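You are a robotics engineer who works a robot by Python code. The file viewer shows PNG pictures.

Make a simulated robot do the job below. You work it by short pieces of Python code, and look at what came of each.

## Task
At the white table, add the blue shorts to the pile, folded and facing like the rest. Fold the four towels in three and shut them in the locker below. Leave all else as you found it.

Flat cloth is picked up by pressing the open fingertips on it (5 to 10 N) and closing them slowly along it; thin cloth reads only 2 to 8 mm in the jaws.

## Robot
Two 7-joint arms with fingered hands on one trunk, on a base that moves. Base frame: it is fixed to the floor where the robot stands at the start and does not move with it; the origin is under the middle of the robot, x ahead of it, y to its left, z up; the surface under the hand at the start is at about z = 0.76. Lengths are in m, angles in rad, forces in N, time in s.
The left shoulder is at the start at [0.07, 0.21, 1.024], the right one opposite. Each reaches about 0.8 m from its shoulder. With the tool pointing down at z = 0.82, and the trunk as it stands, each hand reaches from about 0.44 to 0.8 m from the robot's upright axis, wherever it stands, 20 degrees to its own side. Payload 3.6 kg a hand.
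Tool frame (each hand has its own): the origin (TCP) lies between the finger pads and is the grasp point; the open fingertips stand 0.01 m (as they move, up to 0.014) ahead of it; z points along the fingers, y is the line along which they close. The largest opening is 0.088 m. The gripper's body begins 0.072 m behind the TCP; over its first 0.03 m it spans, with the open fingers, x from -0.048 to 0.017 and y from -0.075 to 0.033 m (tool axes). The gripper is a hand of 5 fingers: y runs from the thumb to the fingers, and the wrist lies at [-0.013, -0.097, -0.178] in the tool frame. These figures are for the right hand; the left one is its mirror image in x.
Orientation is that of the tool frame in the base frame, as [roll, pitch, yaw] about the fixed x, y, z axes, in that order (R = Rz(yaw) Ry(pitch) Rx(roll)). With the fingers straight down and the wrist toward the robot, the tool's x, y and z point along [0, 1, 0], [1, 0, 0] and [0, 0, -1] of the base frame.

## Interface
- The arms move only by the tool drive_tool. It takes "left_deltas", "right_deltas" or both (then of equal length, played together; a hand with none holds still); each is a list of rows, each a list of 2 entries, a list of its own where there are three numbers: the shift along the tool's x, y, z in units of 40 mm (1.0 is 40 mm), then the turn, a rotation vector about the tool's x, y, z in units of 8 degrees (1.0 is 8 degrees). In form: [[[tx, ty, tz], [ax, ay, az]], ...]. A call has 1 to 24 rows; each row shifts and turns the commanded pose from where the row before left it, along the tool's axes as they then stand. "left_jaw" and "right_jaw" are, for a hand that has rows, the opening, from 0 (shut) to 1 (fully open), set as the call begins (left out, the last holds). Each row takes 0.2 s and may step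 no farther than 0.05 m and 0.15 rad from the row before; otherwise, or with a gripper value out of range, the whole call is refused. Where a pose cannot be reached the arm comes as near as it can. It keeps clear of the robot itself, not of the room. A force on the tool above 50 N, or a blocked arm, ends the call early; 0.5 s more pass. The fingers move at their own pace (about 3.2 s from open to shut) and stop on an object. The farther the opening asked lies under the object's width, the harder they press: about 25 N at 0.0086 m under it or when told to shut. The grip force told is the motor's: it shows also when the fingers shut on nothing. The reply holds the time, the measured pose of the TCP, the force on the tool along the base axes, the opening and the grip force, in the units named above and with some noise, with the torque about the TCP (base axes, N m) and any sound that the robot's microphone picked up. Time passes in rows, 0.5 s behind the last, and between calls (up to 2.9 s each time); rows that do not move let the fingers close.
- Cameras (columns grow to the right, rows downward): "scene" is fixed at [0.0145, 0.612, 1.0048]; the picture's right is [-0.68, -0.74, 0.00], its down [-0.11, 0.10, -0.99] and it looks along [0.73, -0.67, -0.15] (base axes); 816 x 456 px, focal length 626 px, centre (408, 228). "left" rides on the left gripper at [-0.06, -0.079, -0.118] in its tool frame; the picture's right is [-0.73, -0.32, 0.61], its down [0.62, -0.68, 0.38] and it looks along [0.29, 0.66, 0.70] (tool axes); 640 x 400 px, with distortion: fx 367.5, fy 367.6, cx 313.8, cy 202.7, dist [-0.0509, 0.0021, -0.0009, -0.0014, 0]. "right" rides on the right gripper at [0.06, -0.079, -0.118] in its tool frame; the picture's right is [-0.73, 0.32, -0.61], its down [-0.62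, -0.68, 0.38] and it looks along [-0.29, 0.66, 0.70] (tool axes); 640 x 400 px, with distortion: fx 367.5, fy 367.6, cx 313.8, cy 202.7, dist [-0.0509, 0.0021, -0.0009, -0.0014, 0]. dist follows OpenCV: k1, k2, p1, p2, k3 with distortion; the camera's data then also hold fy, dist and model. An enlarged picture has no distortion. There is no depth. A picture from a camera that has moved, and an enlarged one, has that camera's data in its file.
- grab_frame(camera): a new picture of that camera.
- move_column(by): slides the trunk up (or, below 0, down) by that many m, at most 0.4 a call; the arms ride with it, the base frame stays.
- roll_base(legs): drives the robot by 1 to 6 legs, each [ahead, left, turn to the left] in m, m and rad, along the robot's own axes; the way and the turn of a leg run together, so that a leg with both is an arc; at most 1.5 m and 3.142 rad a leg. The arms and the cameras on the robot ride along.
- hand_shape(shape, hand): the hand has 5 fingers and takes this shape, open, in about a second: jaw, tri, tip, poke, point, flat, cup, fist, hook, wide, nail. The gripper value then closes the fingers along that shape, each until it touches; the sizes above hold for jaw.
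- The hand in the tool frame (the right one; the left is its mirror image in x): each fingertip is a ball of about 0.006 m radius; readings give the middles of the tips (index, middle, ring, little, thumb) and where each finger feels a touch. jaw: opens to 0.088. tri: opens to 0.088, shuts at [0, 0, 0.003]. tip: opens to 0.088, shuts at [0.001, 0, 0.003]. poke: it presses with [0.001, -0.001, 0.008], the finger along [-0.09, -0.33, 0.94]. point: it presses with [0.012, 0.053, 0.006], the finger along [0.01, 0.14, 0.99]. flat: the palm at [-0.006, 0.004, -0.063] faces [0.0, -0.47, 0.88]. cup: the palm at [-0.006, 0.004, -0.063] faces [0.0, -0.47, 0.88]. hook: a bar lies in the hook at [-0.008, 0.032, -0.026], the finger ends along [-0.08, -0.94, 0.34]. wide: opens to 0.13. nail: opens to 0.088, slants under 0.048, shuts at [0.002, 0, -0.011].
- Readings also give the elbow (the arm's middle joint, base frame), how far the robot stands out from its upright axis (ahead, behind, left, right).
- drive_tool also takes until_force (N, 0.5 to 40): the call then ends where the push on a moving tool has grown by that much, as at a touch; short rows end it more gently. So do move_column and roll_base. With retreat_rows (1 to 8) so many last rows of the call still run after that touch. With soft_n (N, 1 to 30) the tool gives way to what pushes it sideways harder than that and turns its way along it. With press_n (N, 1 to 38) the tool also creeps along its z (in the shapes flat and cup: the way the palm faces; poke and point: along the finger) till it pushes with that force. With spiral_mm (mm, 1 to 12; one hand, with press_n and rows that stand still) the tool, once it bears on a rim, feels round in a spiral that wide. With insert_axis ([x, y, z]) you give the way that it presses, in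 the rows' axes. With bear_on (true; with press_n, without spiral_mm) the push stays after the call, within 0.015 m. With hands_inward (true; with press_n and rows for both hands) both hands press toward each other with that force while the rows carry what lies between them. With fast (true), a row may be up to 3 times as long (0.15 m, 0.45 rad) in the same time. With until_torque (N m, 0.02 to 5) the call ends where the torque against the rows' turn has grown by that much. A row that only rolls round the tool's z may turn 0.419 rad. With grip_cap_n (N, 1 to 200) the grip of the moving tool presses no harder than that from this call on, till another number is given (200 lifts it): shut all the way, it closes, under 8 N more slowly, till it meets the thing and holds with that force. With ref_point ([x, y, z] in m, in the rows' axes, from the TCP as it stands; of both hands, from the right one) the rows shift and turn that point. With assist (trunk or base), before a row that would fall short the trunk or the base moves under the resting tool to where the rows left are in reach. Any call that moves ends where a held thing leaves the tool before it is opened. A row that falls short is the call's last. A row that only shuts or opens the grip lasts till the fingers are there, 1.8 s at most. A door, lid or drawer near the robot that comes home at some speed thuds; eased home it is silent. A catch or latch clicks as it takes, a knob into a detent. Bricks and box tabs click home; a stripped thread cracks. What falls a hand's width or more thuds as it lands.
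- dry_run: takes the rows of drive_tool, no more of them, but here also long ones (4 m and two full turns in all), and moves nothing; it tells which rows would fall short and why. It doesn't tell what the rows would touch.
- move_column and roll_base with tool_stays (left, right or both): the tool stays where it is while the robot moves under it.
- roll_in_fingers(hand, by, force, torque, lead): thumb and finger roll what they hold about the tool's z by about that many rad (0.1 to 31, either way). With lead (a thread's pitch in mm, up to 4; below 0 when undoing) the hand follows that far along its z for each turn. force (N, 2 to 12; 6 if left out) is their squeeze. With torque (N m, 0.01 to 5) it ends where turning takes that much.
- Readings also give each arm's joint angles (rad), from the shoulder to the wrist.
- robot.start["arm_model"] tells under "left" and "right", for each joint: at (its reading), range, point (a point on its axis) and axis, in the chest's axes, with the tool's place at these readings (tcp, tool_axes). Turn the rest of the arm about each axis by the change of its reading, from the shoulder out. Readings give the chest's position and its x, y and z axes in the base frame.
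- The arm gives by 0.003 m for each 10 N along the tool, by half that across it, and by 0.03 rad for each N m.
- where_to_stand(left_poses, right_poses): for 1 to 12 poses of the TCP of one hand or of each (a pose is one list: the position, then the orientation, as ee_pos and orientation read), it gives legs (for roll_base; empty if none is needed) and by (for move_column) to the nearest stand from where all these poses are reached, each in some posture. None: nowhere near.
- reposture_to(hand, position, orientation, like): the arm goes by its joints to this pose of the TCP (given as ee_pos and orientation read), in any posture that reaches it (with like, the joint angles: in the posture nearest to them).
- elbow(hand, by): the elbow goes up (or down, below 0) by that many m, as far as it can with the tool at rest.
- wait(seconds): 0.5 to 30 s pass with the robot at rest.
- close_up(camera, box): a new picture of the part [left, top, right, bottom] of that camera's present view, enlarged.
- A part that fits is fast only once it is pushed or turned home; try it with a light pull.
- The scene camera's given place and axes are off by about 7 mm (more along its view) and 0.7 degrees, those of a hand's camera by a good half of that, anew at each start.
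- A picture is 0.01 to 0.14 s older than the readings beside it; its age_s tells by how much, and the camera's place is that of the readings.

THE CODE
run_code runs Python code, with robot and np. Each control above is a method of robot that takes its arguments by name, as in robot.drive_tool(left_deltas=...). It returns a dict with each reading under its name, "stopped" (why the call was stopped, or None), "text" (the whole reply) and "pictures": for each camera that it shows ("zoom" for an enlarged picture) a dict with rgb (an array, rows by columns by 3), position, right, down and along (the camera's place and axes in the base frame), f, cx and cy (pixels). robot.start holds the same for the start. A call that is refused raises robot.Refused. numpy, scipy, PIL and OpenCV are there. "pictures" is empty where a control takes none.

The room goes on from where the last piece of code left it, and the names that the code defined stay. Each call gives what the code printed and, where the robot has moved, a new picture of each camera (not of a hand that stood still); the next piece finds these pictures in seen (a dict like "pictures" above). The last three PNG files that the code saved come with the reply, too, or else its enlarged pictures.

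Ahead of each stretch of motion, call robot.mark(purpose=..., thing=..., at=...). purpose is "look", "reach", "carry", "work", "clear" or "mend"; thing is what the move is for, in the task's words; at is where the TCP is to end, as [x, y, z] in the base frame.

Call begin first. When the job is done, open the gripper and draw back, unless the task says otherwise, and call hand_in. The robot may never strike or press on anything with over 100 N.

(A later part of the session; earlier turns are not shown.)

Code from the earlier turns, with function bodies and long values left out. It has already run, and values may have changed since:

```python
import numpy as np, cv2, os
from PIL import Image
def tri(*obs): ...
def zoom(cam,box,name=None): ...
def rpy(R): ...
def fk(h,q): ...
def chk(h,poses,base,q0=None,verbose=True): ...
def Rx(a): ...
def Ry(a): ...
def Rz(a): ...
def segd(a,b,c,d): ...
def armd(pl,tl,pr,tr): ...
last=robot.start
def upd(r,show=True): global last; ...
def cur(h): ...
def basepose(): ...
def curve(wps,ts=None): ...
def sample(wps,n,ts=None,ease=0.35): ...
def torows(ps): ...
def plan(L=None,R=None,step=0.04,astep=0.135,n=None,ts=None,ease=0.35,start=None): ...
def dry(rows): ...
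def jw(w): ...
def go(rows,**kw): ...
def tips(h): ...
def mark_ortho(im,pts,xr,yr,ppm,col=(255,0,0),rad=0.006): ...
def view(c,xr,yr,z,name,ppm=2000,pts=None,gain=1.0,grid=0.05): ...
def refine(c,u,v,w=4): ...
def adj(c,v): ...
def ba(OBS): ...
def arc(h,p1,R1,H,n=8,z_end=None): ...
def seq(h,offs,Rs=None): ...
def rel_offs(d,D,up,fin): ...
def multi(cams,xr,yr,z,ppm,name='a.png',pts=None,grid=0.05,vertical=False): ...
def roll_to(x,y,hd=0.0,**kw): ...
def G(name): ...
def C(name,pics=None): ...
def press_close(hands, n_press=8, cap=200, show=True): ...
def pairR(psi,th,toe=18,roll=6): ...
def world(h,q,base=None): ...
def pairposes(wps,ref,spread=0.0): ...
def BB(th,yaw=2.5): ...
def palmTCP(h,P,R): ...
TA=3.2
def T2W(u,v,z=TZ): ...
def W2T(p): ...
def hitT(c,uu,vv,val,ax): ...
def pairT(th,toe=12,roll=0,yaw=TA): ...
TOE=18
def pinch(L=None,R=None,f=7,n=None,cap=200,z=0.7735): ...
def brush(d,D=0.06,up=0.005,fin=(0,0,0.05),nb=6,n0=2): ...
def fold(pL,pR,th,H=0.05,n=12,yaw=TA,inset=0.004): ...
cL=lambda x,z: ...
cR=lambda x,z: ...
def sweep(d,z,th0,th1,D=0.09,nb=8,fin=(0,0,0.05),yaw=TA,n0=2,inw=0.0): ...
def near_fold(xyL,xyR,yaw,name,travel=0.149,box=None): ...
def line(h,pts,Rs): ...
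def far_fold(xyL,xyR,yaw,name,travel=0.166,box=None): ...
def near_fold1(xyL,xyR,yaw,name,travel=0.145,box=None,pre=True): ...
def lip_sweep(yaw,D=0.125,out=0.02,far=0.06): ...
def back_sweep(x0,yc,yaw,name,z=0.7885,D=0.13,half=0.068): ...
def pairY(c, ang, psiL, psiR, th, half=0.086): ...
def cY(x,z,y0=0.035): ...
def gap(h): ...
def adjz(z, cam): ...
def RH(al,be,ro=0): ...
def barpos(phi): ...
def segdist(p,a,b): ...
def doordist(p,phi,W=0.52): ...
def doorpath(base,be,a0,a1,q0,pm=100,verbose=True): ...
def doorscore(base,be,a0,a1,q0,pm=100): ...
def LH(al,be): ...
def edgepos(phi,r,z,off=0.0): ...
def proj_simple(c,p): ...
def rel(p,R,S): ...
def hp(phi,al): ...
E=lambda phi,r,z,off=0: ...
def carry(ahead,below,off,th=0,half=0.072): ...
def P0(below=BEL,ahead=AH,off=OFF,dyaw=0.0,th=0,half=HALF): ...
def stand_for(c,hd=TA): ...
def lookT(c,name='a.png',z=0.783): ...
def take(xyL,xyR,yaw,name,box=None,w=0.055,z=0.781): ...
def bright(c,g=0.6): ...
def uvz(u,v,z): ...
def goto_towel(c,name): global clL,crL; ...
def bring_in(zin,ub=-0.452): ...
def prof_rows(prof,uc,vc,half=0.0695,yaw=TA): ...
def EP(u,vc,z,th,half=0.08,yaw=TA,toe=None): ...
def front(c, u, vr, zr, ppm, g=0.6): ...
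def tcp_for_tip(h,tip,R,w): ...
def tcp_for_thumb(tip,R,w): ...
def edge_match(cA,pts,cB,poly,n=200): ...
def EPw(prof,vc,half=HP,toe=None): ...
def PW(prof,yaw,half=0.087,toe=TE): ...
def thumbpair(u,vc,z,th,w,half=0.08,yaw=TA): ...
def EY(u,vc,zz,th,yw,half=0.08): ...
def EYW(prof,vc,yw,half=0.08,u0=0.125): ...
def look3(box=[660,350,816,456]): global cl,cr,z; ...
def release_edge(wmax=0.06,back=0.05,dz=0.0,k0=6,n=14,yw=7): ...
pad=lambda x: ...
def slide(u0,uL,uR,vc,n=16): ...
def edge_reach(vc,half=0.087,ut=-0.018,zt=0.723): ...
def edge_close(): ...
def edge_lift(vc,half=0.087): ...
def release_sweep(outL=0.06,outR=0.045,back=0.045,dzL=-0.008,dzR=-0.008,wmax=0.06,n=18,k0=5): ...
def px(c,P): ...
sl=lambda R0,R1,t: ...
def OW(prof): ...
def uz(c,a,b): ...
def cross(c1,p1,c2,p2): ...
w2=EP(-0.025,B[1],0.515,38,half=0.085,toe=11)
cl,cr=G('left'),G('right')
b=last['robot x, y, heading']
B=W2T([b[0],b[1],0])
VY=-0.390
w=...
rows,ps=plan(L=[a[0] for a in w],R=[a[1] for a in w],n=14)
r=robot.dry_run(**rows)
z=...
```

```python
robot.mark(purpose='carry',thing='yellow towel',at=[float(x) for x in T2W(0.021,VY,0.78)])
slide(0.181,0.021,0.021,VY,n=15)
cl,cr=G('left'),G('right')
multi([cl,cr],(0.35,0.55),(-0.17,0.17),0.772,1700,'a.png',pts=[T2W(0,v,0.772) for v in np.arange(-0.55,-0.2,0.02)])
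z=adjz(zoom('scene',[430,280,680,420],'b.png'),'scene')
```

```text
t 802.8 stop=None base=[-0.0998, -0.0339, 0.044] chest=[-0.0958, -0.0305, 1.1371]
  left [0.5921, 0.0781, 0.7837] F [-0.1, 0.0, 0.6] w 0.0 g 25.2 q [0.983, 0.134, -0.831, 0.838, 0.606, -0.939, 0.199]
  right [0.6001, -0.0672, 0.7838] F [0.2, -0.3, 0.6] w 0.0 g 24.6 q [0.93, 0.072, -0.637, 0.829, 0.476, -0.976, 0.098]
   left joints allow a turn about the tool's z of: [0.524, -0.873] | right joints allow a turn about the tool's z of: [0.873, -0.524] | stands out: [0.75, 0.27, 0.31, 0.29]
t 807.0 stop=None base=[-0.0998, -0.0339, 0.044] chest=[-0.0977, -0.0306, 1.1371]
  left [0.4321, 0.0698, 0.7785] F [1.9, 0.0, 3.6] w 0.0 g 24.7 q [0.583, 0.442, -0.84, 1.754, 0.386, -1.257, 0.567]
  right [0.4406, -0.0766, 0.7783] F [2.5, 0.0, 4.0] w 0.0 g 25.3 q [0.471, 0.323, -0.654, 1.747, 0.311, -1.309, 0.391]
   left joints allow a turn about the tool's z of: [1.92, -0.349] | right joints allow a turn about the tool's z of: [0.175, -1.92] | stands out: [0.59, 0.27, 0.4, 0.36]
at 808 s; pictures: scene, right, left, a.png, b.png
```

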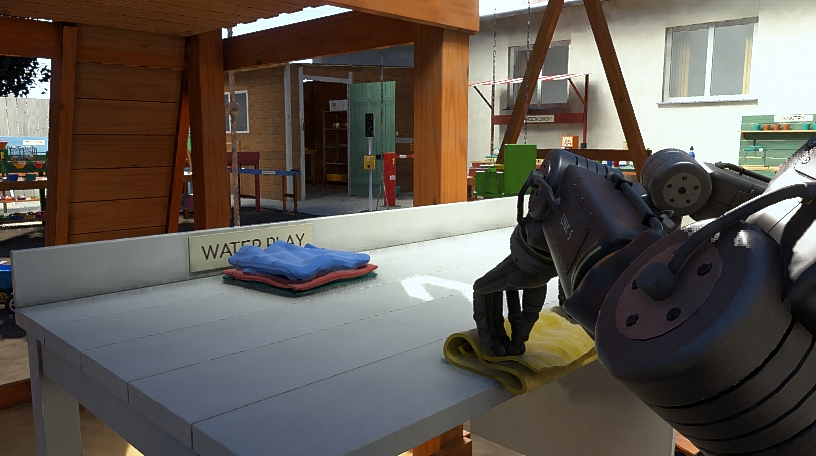

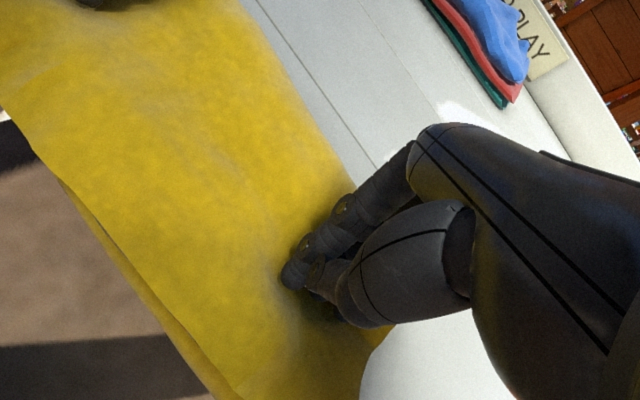

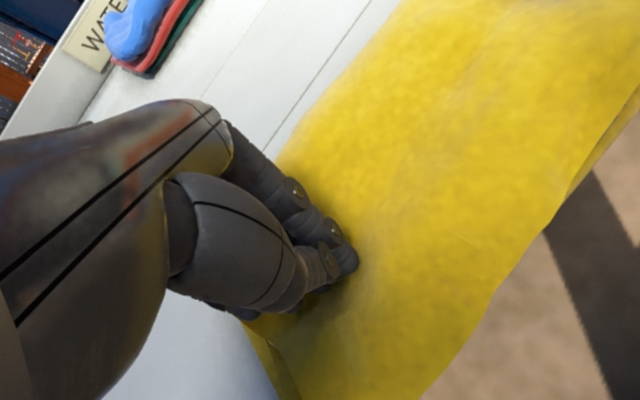

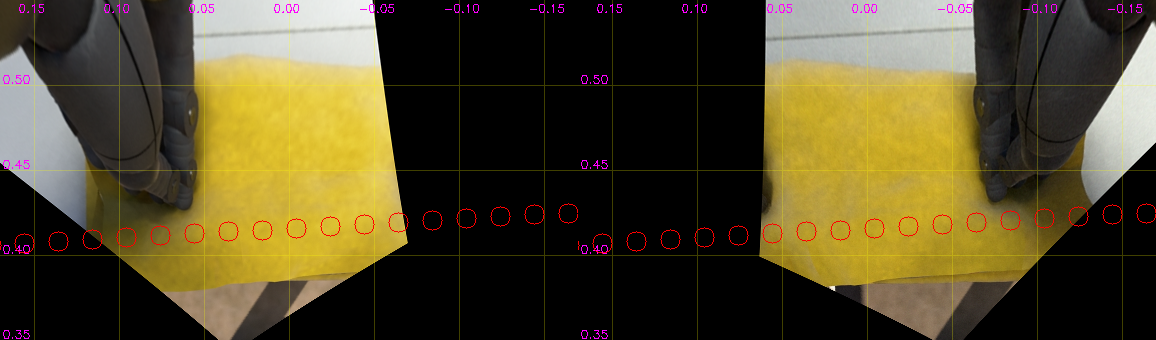

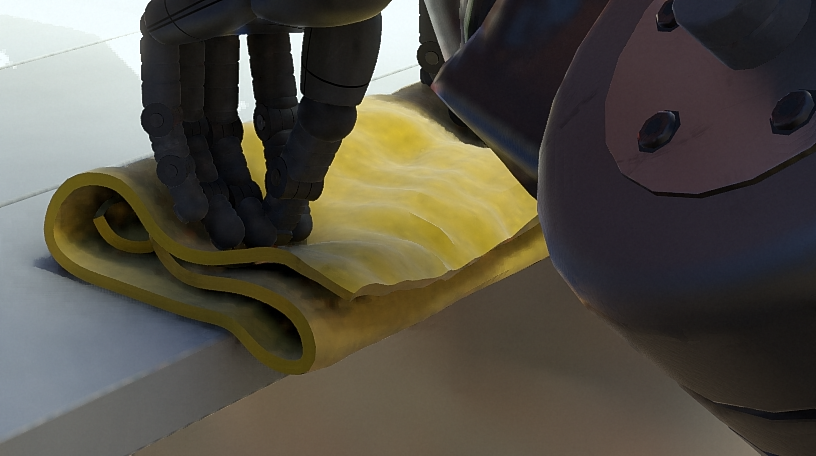

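```python
robot.mark(purpose='reach',thing='yellow towel',at=[float(x) for x in T2W(-0.012,VY,0.77)])
w=[EP(0.02,VY,0.808,1,half=0.073,toe=TOE),EP(0.02,VY,0.835,15,half=0.08,toe=15),EP(0.025,VY,0.84,35,half=0.088,toe=12)]
rows,ps=plan(L=[a[0] for a in w],R=[a[1] for a in w],step=0.02); r=robot.dry_run(**rows); print(r['text'][:60])
go(rows,left_jaw=jw(0.02),right_jaw=jw(0.02))
b=last['robot x, y, heading']; B=W2T([b[0],b[1],0])
upd(robot.roll_base(legs=[[float(-0.618-B[0]),0.0,float(np.radians(TA)-b[2])]]),False)
print(W2T(cur('left')[0]).round(3),W2T(cur('right')[0]).round(3))
z=adjz(zoom('scene',[430,280,680,420],'b.png'),'scene'); cl,cr=G('left'),G('right')
```

```text
every row is in reach
left fingertips at the last pose, as n
t 810.3 stop=None base=[-0.0998, -0.0339, 0.044] chest=[-0.0977, -0.0306, 1.1369]
  left [0.4366, 0.0844, 0.838] F [1.2, -1.2, 1.0] w 0.0197 g 0.0 q [0.337, 0.515, -0.815, 2.018, -0.353, -0.991, 0.88]
  right [0.4454, -0.0911, 0.8378] F [0.4, 0.2, 2.2] w 0.0206 g 0.1 q [0.222, 0.407, -0.66, 2.016, -0.339, -0.929, 0.693]
   left joints allow a turn about the tool's z of: [4.887, -1.047] | right joints allow a turn about the tool's z of: [0.873, -4.887] | stands out: [0.57, 0.27, 0.42, 0.39]
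[-0.076 -0.296  0.838] [-0.075 -0.472  0.838]
at 812 s; pictures: scene, right, left, b.png
```

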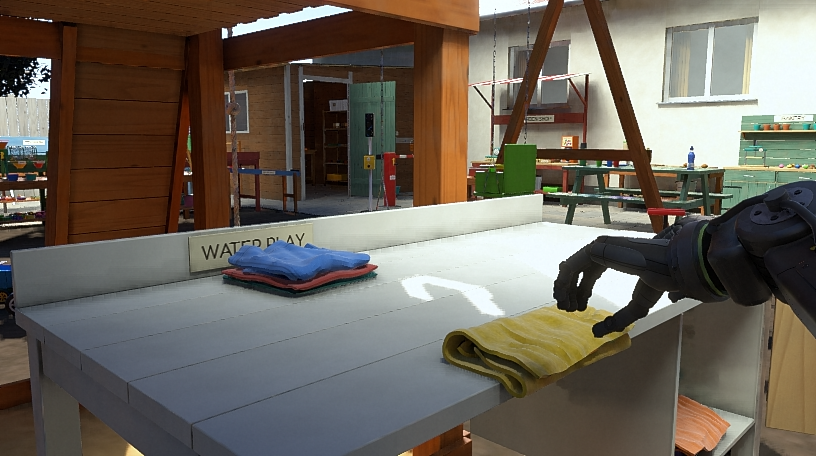

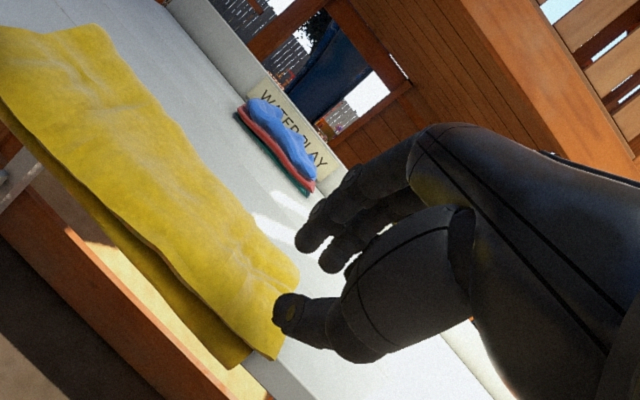

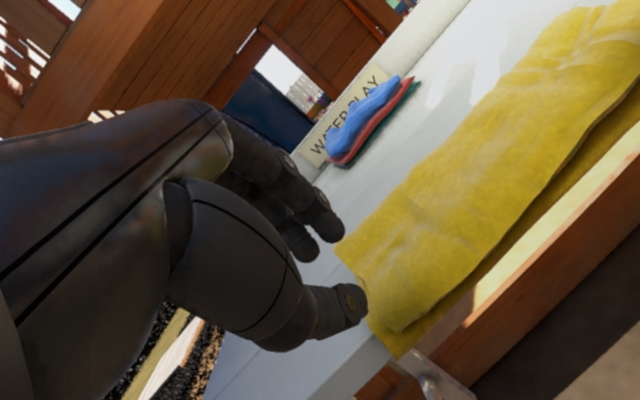

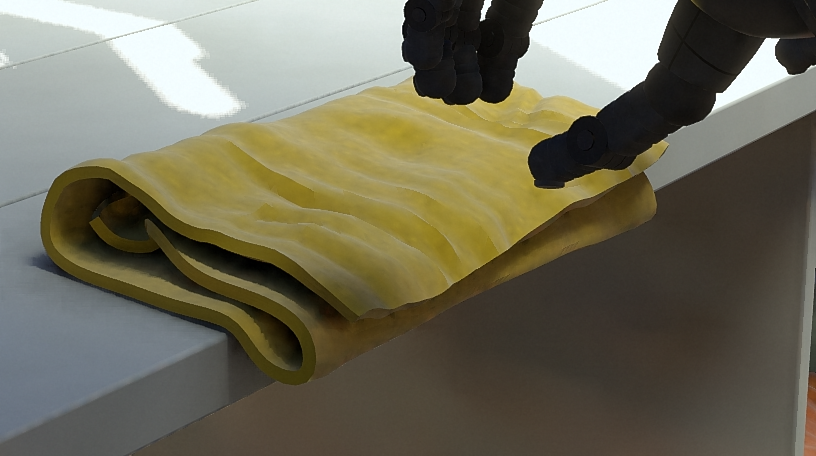

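```python
for n,a,b in [('fold L',(396,357),(305,380)),('flap L',(397,333),(358,317))]:
    p,e=tri((cl,*a),(z,*b)); print(n,W2T(p).round(3),np.round(e,4))
for n,a,b in [('fold R',(230,368),(653,217)),('flap R',(275,360),(668,145))]:
    p,e=tri((cr,*a),(z,*b)); print(n,W2T(p).round(3),np.round(e,4))
for n,(a,b) in dict(edge=(226,334),foldbottom=(295,384),foldout=(316,355),far=(41,225)).items(): print(n,hitT(z,a,b,-0.266,1).round(3))
print([hitT(z,a,b,-0.016,0).round(3).tolist() for a,b in [(360,358),(430,320),(520,275),(620,230)]])
```

```text
fold L [-0.024 -0.265  0.751] [0. 0.]
flap L [-0.032 -0.28   0.769] [0.001 0.001]
fold R [-0.022 -0.507  0.742] [0. 0.]
flap R [-0.02  -0.52   0.768] [0.001 0.001]
edge [ 0.007 -0.266  0.757]
foldbottom [-0.02  -0.266  0.748]
foldout [-0.027 -0.266  0.76 ]
far [ 0.084 -0.266  0.774]
[[-0.016, -0.308, 0.743], [-0.016, -0.351, 0.744], [-0.016, -0.412, 0.743], [-0.016, -0.491, 0.74]]
at 812 s; pictures: none, as the robot has not moved
```

```python
VY=-0.389; HY=0.097
edge_reach(VY,half=HY,ut=-0.018,zt=0.724)
look3([430,280,680,420])
```

```text
every row is in reach
left fingertips at the last pose, as now bent (base frame)
t 816.6 stop=None base=[-0.2009, -0.0358, 0.06] chest=[-0.1981, -0.0361, 1.1368]
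  left [0.4004, 0.0924, 0.7686] F [2.3, -1.6, 1.5] w 0.0802 g 0.0 q [0.384, 0.274, -0.941, 1.1, -1.983, -0.941, 2.321]
  right [0.4114, -0.1008, 0.7687] F [0.2, -0.4, 4.0] w 0.0804 g 0.0 q [0.312, 0.239, -0.782, 1.112, -2.147, -0.871, 2.375]
   left joints allow a turn about the tool's z of: [3.491, -1.396] | right joints allow a turn about the tool's z of: [1.222, -3.491] | stands out: [0.63, 0.27, 0.35, 0.34]
left [[0.005, -0.305, 0.81], [-0.02, -0.284, 0.724]]
right [[0.005, -0.473, 0.81], [-0.02, -0.494, 0.723]]
left 0.0799 [-0.01  -0.293  0.769] [-0.42  -0.116  0.864]
right 0.0815 [-0.01  -0.486  0.769] [-0.433 -0.65   0.855]
at 817 s; pictures: scene, right, left, a.png, b.png
```

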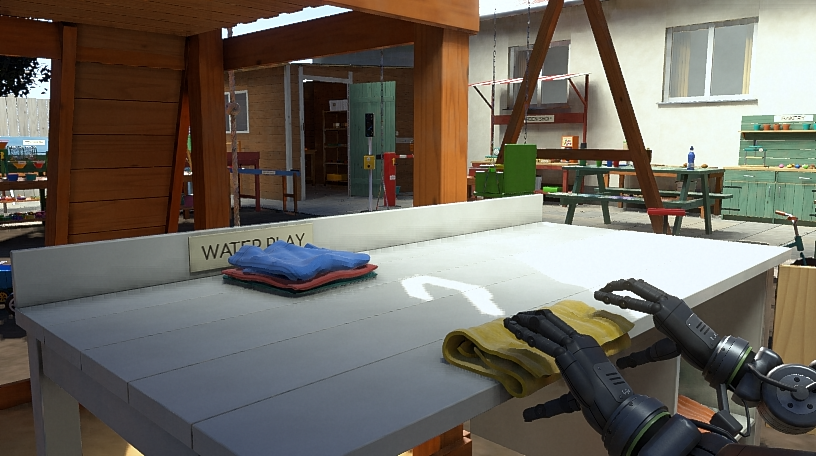

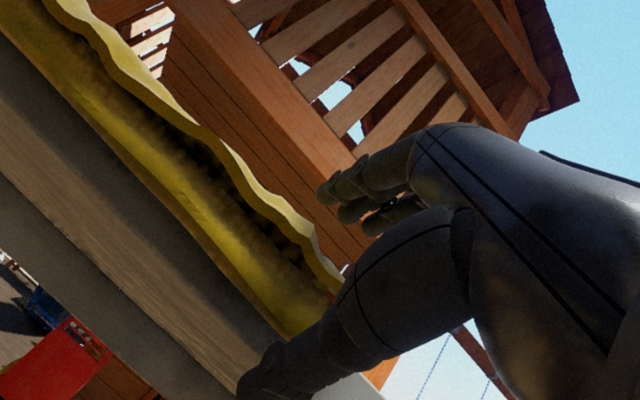

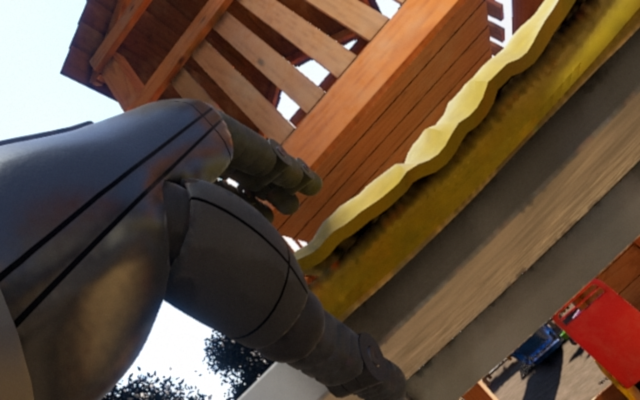

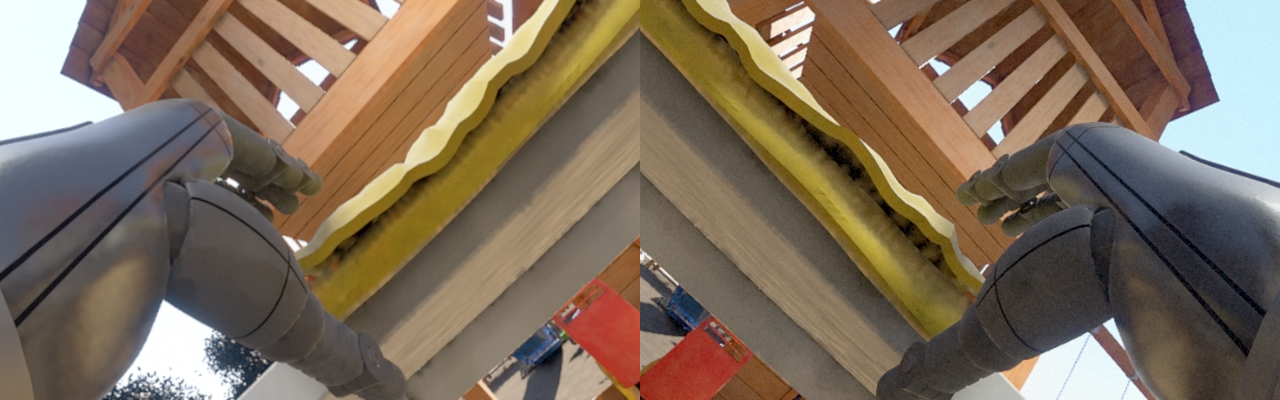

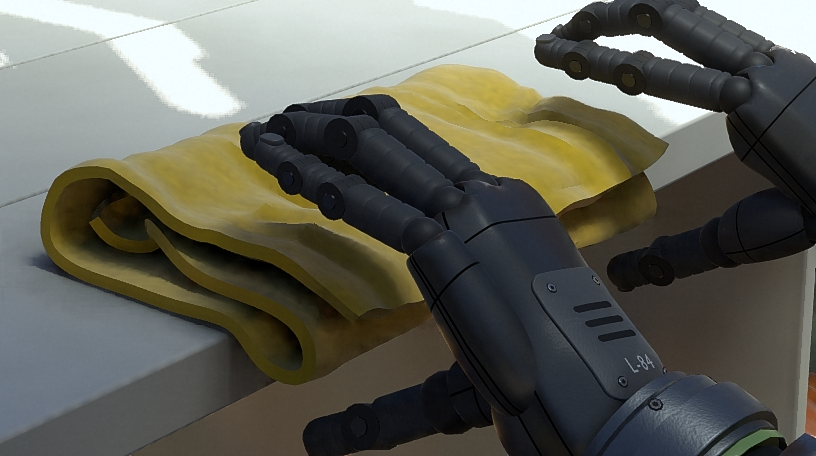

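```python
edge_close(); look3([430,280,680,420])
```

```text
t 823.5 stop=None base=[-0.2009, -0.0358, 0.06] chest=[-0.1985, -0.0362, 1.1368]
  left [0.3984, 0.0922, 0.7737] F [2.3, -2.0, 2.3] w 0.0 g 24.8 q [0.375, 0.283, -0.935, 1.131, -1.974, -0.932, 2.304]
  right [0.4087, -0.1007, 0.7742] F [0.3, 0.0, 4.6] w 0.0 g 25.2 q [0.298, 0.25, -0.773, 1.152, -2.135, -0.853, 2.349]
   left_mean force: [2.67, -1.84, 1.91] | right_mean force: [0.46, 0.19, 4.82] | left joints allow a turn about the tool's z of: [4.014, -1.396] | right joints allow a turn about the tool's z of: [1.222, -4.014] | stands out: [0.62, 0.27, 0.35, 0.34]
left 0.004396341055247662 [[-0.006, -0.299, 0.778], [-0.004, -0.284, 0.779], [-0.01, -0.269, 0.778], [-0.019, -0.257, 0.783], [-0.009, -0.289, 0.764]]
right 0.006835339126227594 [[-0.007, -0.479, 0.778], [-0.006, -0.49, 0.779], [-0.01, -0.508, 0.778], [-0.021, -0.52, 0.783], [-0.013, -0.486, 0.761]]
left 0.0044 [-0.012 -0.293  0.774] [-0.423 -0.113  0.863]
right 0.0068 [-0.012 -0.486  0.774] [-0.437 -0.653  0.854]
at 823 s; pictures: scene, right, left, a.png, b.png
```

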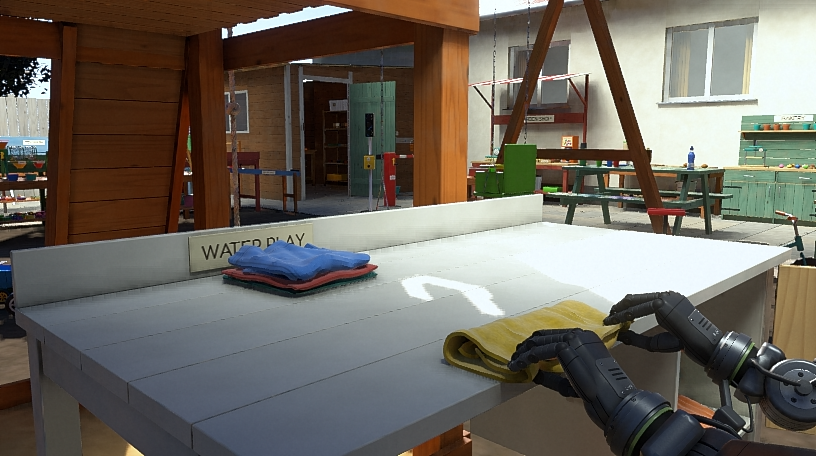

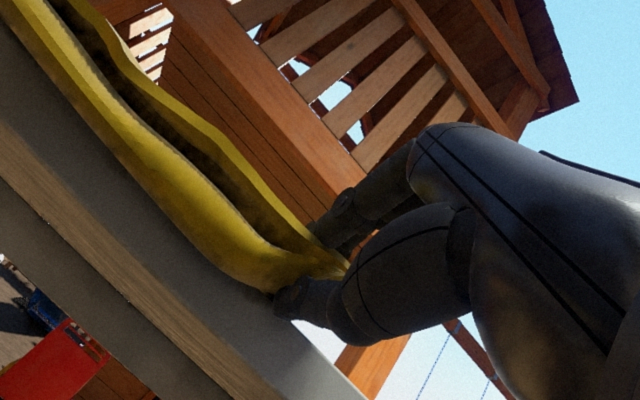

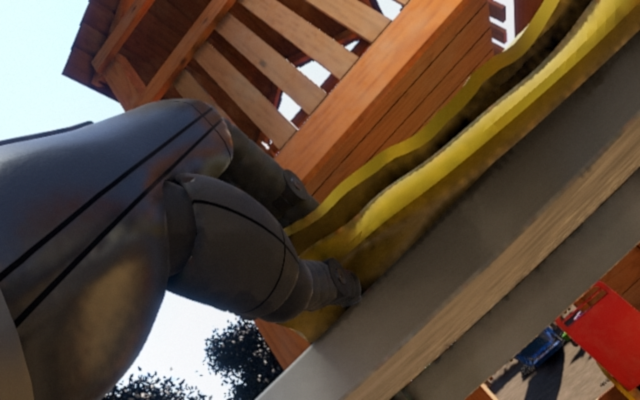

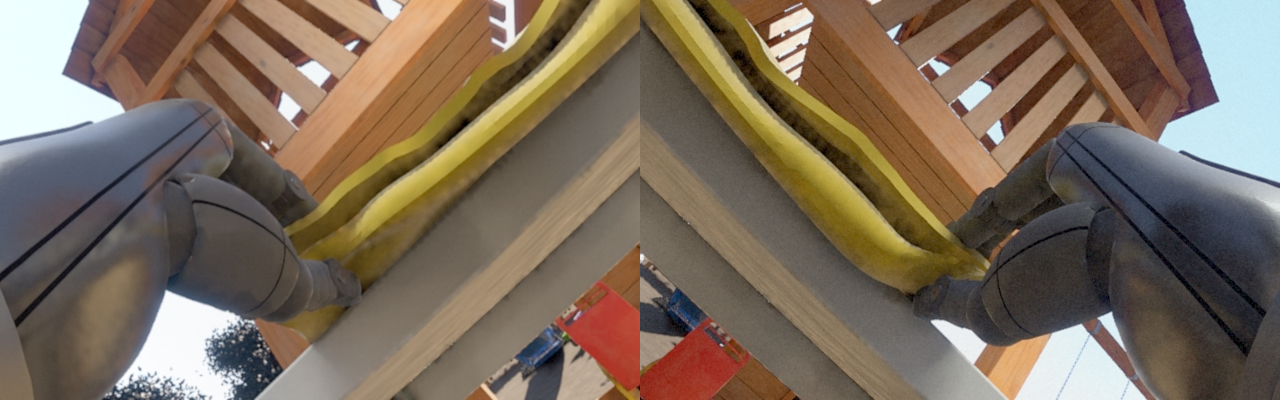

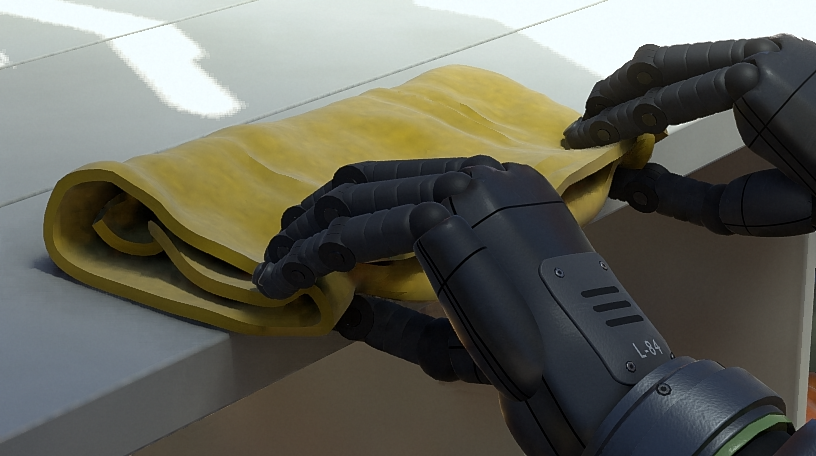

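```python
robot.mark(purpose='carry',thing='yellow towel',at=[float(x) for x in T2W(0.085,-1.075,0.44)])
edge_lift(VY,half=HY); look3([480,180,816,380])
for h in ('left','right'): print(h,np.array(last[h+'_fingertips']).round(3).tolist())
```

```text
every row is in reach
left fingertips at the last pose, as n
t 826.4 stop=None base=[-0.2009, -0.0358, 0.06] chest=[-0.199, -0.0361, 1.137]
  left [0.3249, 0.0886, 0.8847] F [2.0, -2.0, 1.3] w 0.0 g 24.7 q [0.171, 0.452, -0.684, 2.108, -0.632, -0.846, 0.885]
  right [0.3361, -0.1052, 0.8853] F [1.2, 0.9, 2.7] w 0.0 g 24.9 q [0.089, 0.379, -0.572, 2.121, -0.604, -0.784, 0.77]
   left joints allow a turn about the tool's z of: [4.538, -1.047] | right joints allow a turn about the tool's z of: [0.698, -4.538] | stands out: [0.55, 0.27, 0.4, 0.38]
left 0.0049 [-0.086 -0.292  0.885] [-0.479 -0.058  0.861]
right 0.0071 [-0.085 -0.486  0.885] [-0.496 -0.695  0.85 ]
left [[-0.004, 0.007, 0.004], [0.009, 0.005, 0.006], [0.024, -0.002, 0.001], [0.037, 0.001, -0.01], [0.001, -0.01, 0.004]]
right [[0.004, 0.005, 0.004], [-0.004, 0.006, 0.004], [-0.023, 0.0, 0.002], [-0.035, 0.0, -0.01], [0.001, -0.014, 0.004]]
at 827 s; pictures: scene, right, left, a.png, b.png
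```

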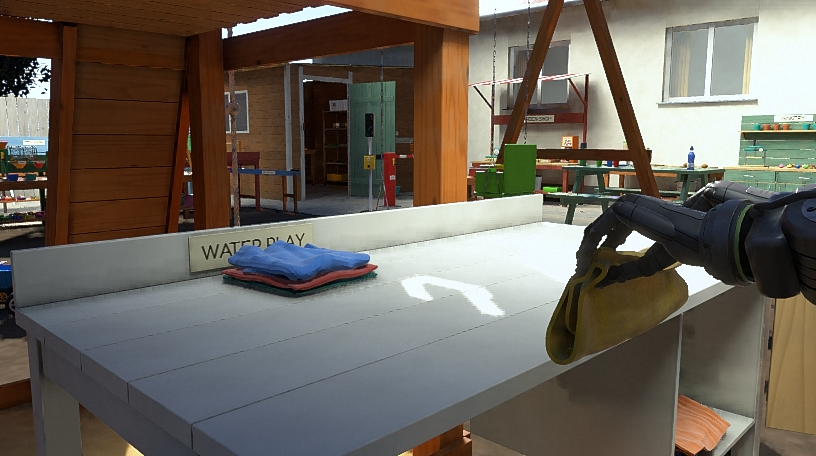

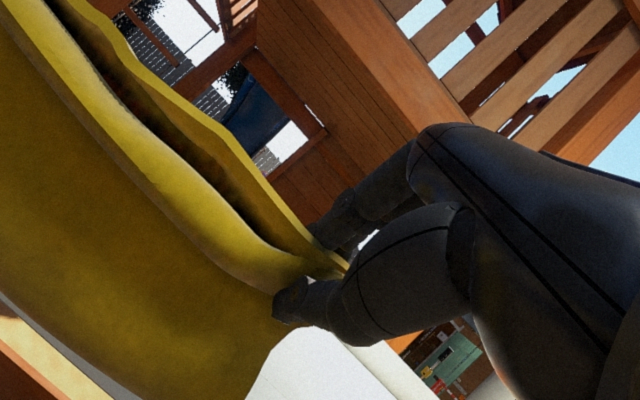

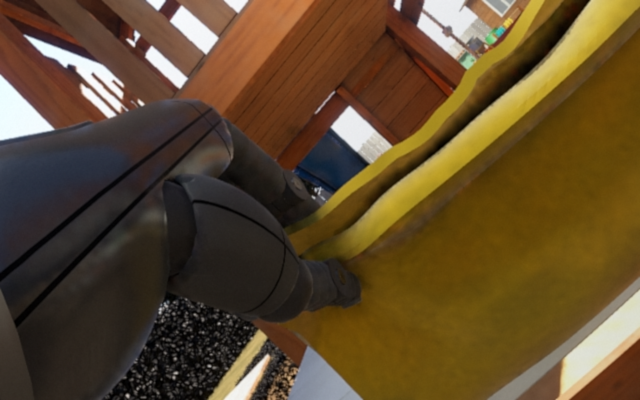

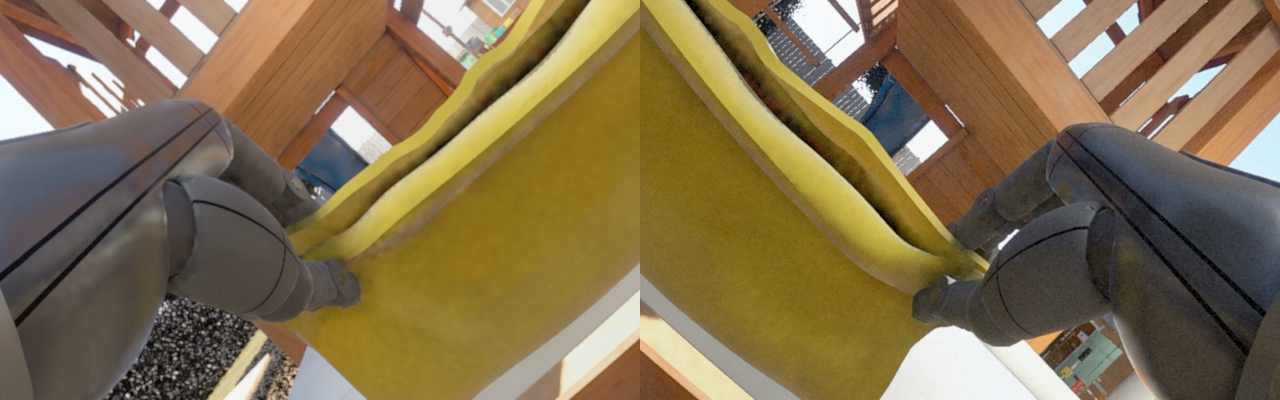

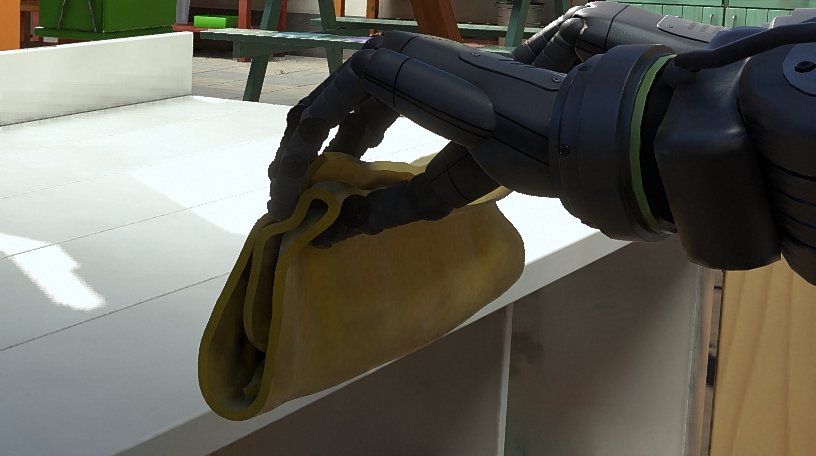

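```python
b=last['robot x, y, heading']; B=W2T([b[0],b[1],0]); tg=T2W(-0.618,-0.992,0)
roll_to(tg[0],tg[1],0.056)
b=last['robot x, y, heading']; print('base',W2T([b[0],b[1],0]).round(3),b[2],[round(gap(h),4) for h in ('left','right')],last['stopped'])
upd(robot.elbow(hand='right',by=-0.03),False); print('elbow',W2T(last['right_elbow']).round(3),last['stands out'])
if max(W2T(cur(h)[0])[0] for h in ('left','right'))<-0.07 and last['stopped'] is None:
    upd(robot.move_column(by=-0.33))
look3()
```

```text
t 831.6 stop=None base=[-0.1685, -0.6368, 0.056] chest=[-0.1667, -0.6405, 1.137]
  left [0.3575, -0.5177, 0.8852] F [1.9, -1.5, 1.0] w 0.0 g 25.2 q [0.171, 0.454, -0.684, 2.11, -0.632, -0.846, 0.885]
  right [0.3677, -0.7112, 0.8849] F [0.7, 0.6, 3.4] w 0.0 g 25.1 q [0.093, 0.382, -0.574, 2.122, -0.592, -0.792, 0.764]
   stands out: [0.55, 0.27, 0.4, 0.38]
base [-0.619 -0.989  0.   ] 0.056 [0.0049, 0.0066] None
elbow [-0.526 -1.248  0.834] [0.55, 0.27, 0.4, 0.32]
t 837.3 stop=None base=[-0.1685, -0.6369, 0.056] chest=[-0.1669, -0.6399, 0.8072]
  left [0.3573, -0.5172, 0.5554] F [1.7, -1.7, 1.0] w 0.0 g 24.6 q [0.173, 0.454, -0.686, 2.11, -0.632, -0.848, 0.887]
  right [0.3677, -0.7108, 0.5554] F [0.8, 0.3, 3.8] w 0.0 g 25.2 q [-0.017, 0.183, -0.405, 2.124, -0.482, -0.672, 0.457]
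   stands out: [0.55, 0.27, 0.4, 0.32]
left 0.0049 [-0.087 -0.899  0.555] [-0.479 -0.663  0.532]
right 0.0066 [-0.087 -1.093  0.555] [-0.527 -1.247  0.503]
at 838 s; pictures: scene, right, left, a.png, b.png
```

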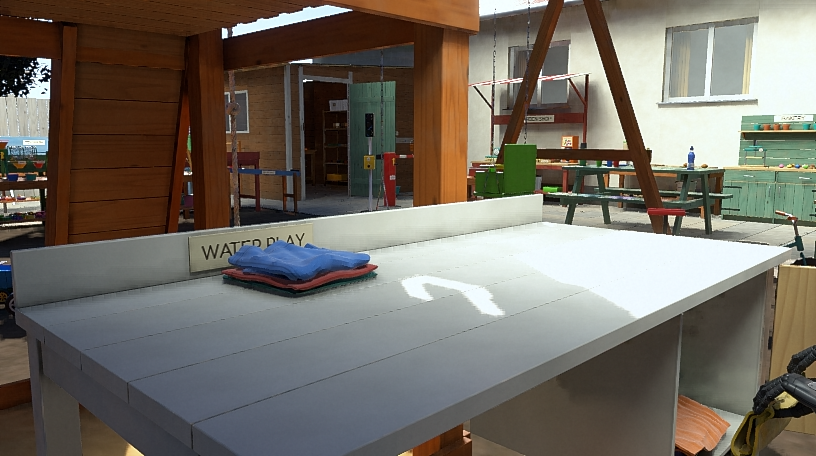

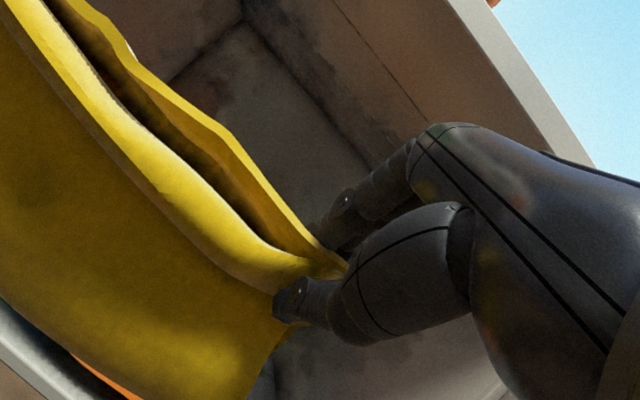

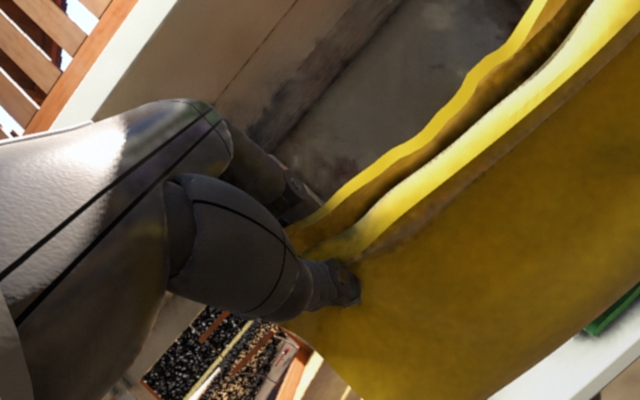

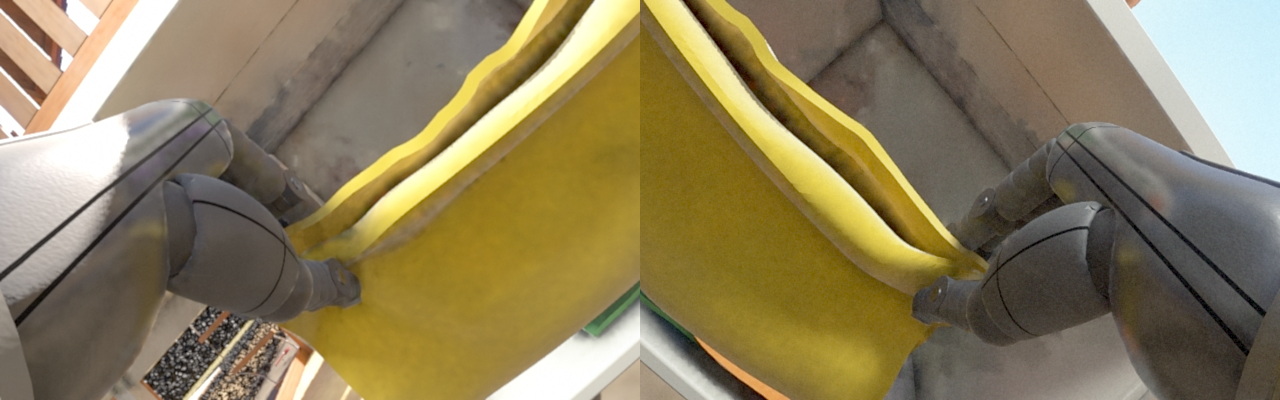

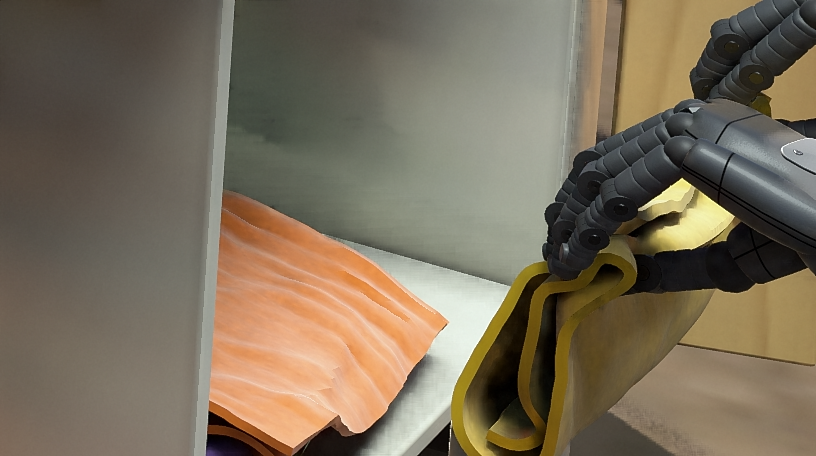

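```python
a=EY(-0.03,-1.04,0.562,49,0.5,HY); b=EY(0.05,-1.063,0.562,50,1,HY)
rows,ps=plan(L=[a[0],b[0]],R=[a[1],b[1]],step=0.025); r=robot.dry_run(**rows); print(r['text'][:60])
if 'every row' in r['text']:
    go(rows); e=W2T(last['right_elbow']); print(e.round(3),last['stands out'])
    if e[1]>-1.305: upd(robot.roll_base(legs=[[0.07,-0.005,0.0]]))
look3()
```

```text
every row is in reach
left fingertips at the last pose, as n
t 840.8 stop=None base=[-0.1685, -0.6369, 0.056] chest=[-0.166, -0.6404, 0.8065]
  left [0.4968, -0.5776, 0.5612] F [1.8, -1.5, 1.4] w 0.0 g 25.1 q [0.532, 0.129, -0.705, 1.517, -0.688, -0.702, 0.929]
  right [0.5107, -0.7708, 0.5612] F [0.3, 0.3, 3.2] w 0.0 g 24.5 q [0.377, 0.325, -0.367, 1.641, -0.229, -0.447, 0.503]
   left joints allow a turn about the tool's z of: [1.571, -0.524] | right joints allow a turn about the tool's z of: [0.524, -5.411] | stands out: [0.69, 0.27, 0.3, 0.37]
[-0.415 -1.29   0.543] [0.69, 0.27, 0.3, 0.37]
t 842.2 stop=None base=[-0.0987, -0.6425, 0.058] chest=[-0.0962, -0.6411, 0.8065]
  left [0.5662, -0.5779, 0.5607] F [1.5, -1.3, 1.2] w 0.0 g 25.0 q [0.529, 0.124, -0.703, 1.515, -0.702, -0.707, 0.934]
  right [0.5809, -0.7705, 0.5609] F [0.6, 0.3, 3.0] w 0.0 g 25.4 q [0.379, 0.321, -0.368, 1.639, -0.23, -0.447, 0.503]
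   stands out: [0.69, 0.27, 0.3, 0.37]
left 0.0049 [ 0.118 -0.971  0.561] [-0.305 -0.766  0.553]
right 0.006 [ 0.122 -1.164  0.561] [-0.345 -1.294  0.543]
at 842 s; pictures: scene, right, left, a.png, b.png
```

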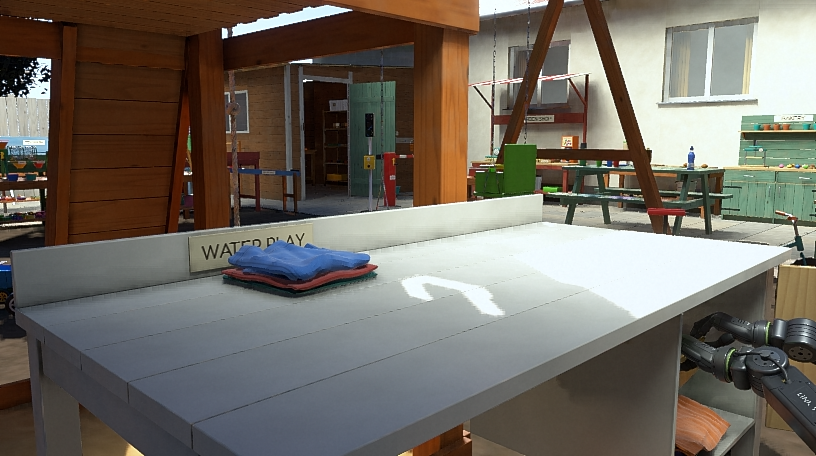

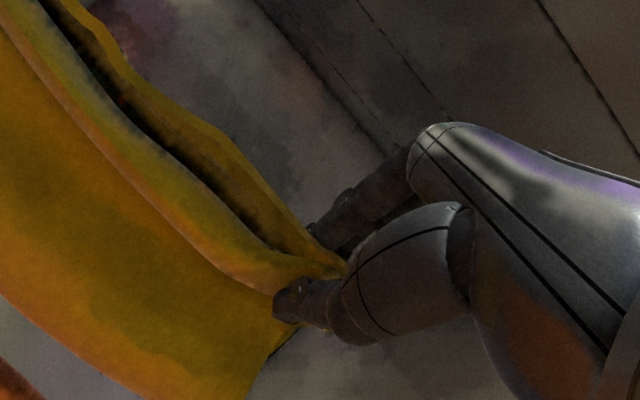

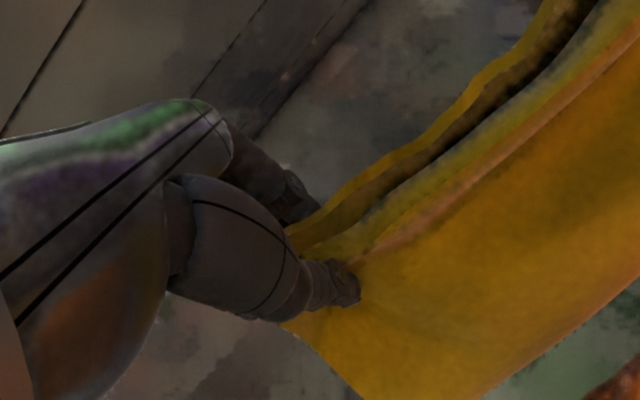

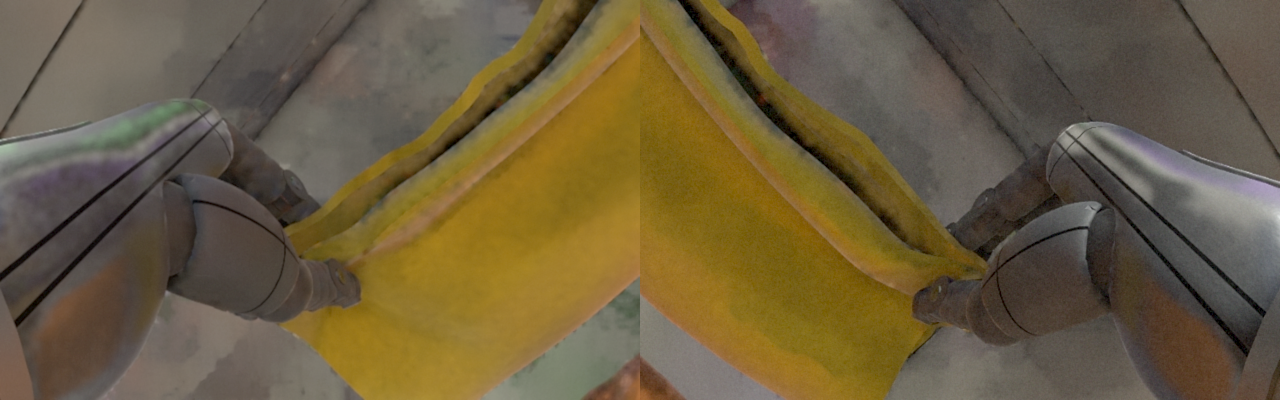

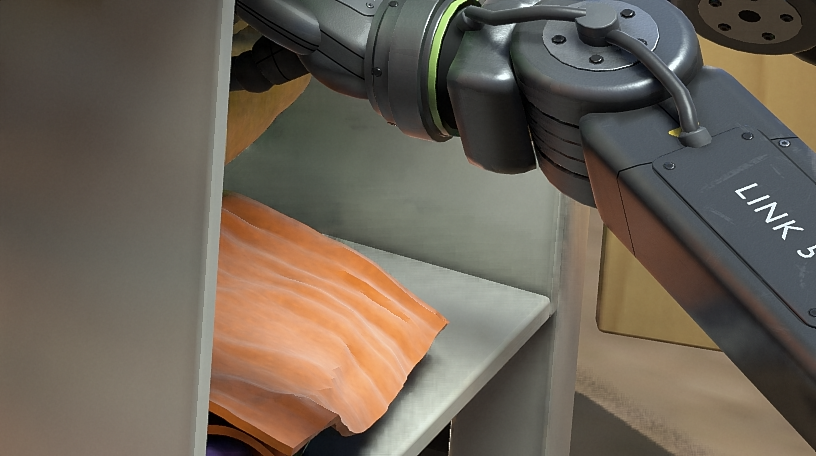

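```python
prof=[(0.150,0.553,51),(0.163,0.527,52),(0.156,0.507,52),(0.128,0.491,52)]
rows,ps=plan(**EYW(prof,-1.070,1,half=HY),step=0.012); r=robot.dry_run(**rows); print(r['text'][:60])
if 'every row' in r['text']:
    go(rows); look3()
```

```text
every row is in reach
left fingertips at the last pose, as n
t 845.3 stop=None base=[-0.0985, -0.6424, 0.058] chest=[-0.0963, -0.6411, 0.8065]
  left [0.5745, -0.5789, 0.4912] F [2.2, -1.9, 1.0] w 0.0 g 25.1 q [0.461, 0.031, -0.632, 1.257, -1.145, -0.504, 1.288]
  right [0.5889, -0.7725, 0.4917] F [0.5, 0.5, 3.6] w 0.0 g 25.2 q [0.319, 0.173, -0.243, 1.398, -0.38, -0.152, 0.475]
   left joints allow a turn about the tool's z of: [1.92, -0.524] | right joints allow a turn about the tool's z of: [0.349, -5.236] | stands out: [0.7, 0.27, 0.28, 0.32]
left 0.0049 [ 0.126 -0.972  0.491] [-0.322 -0.793  0.542]
right 0.006 [ 0.13  -1.167  0.492] [-0.356 -1.252  0.528]
at 845 s; pictures: scene, right, left, a.png, b.png
```

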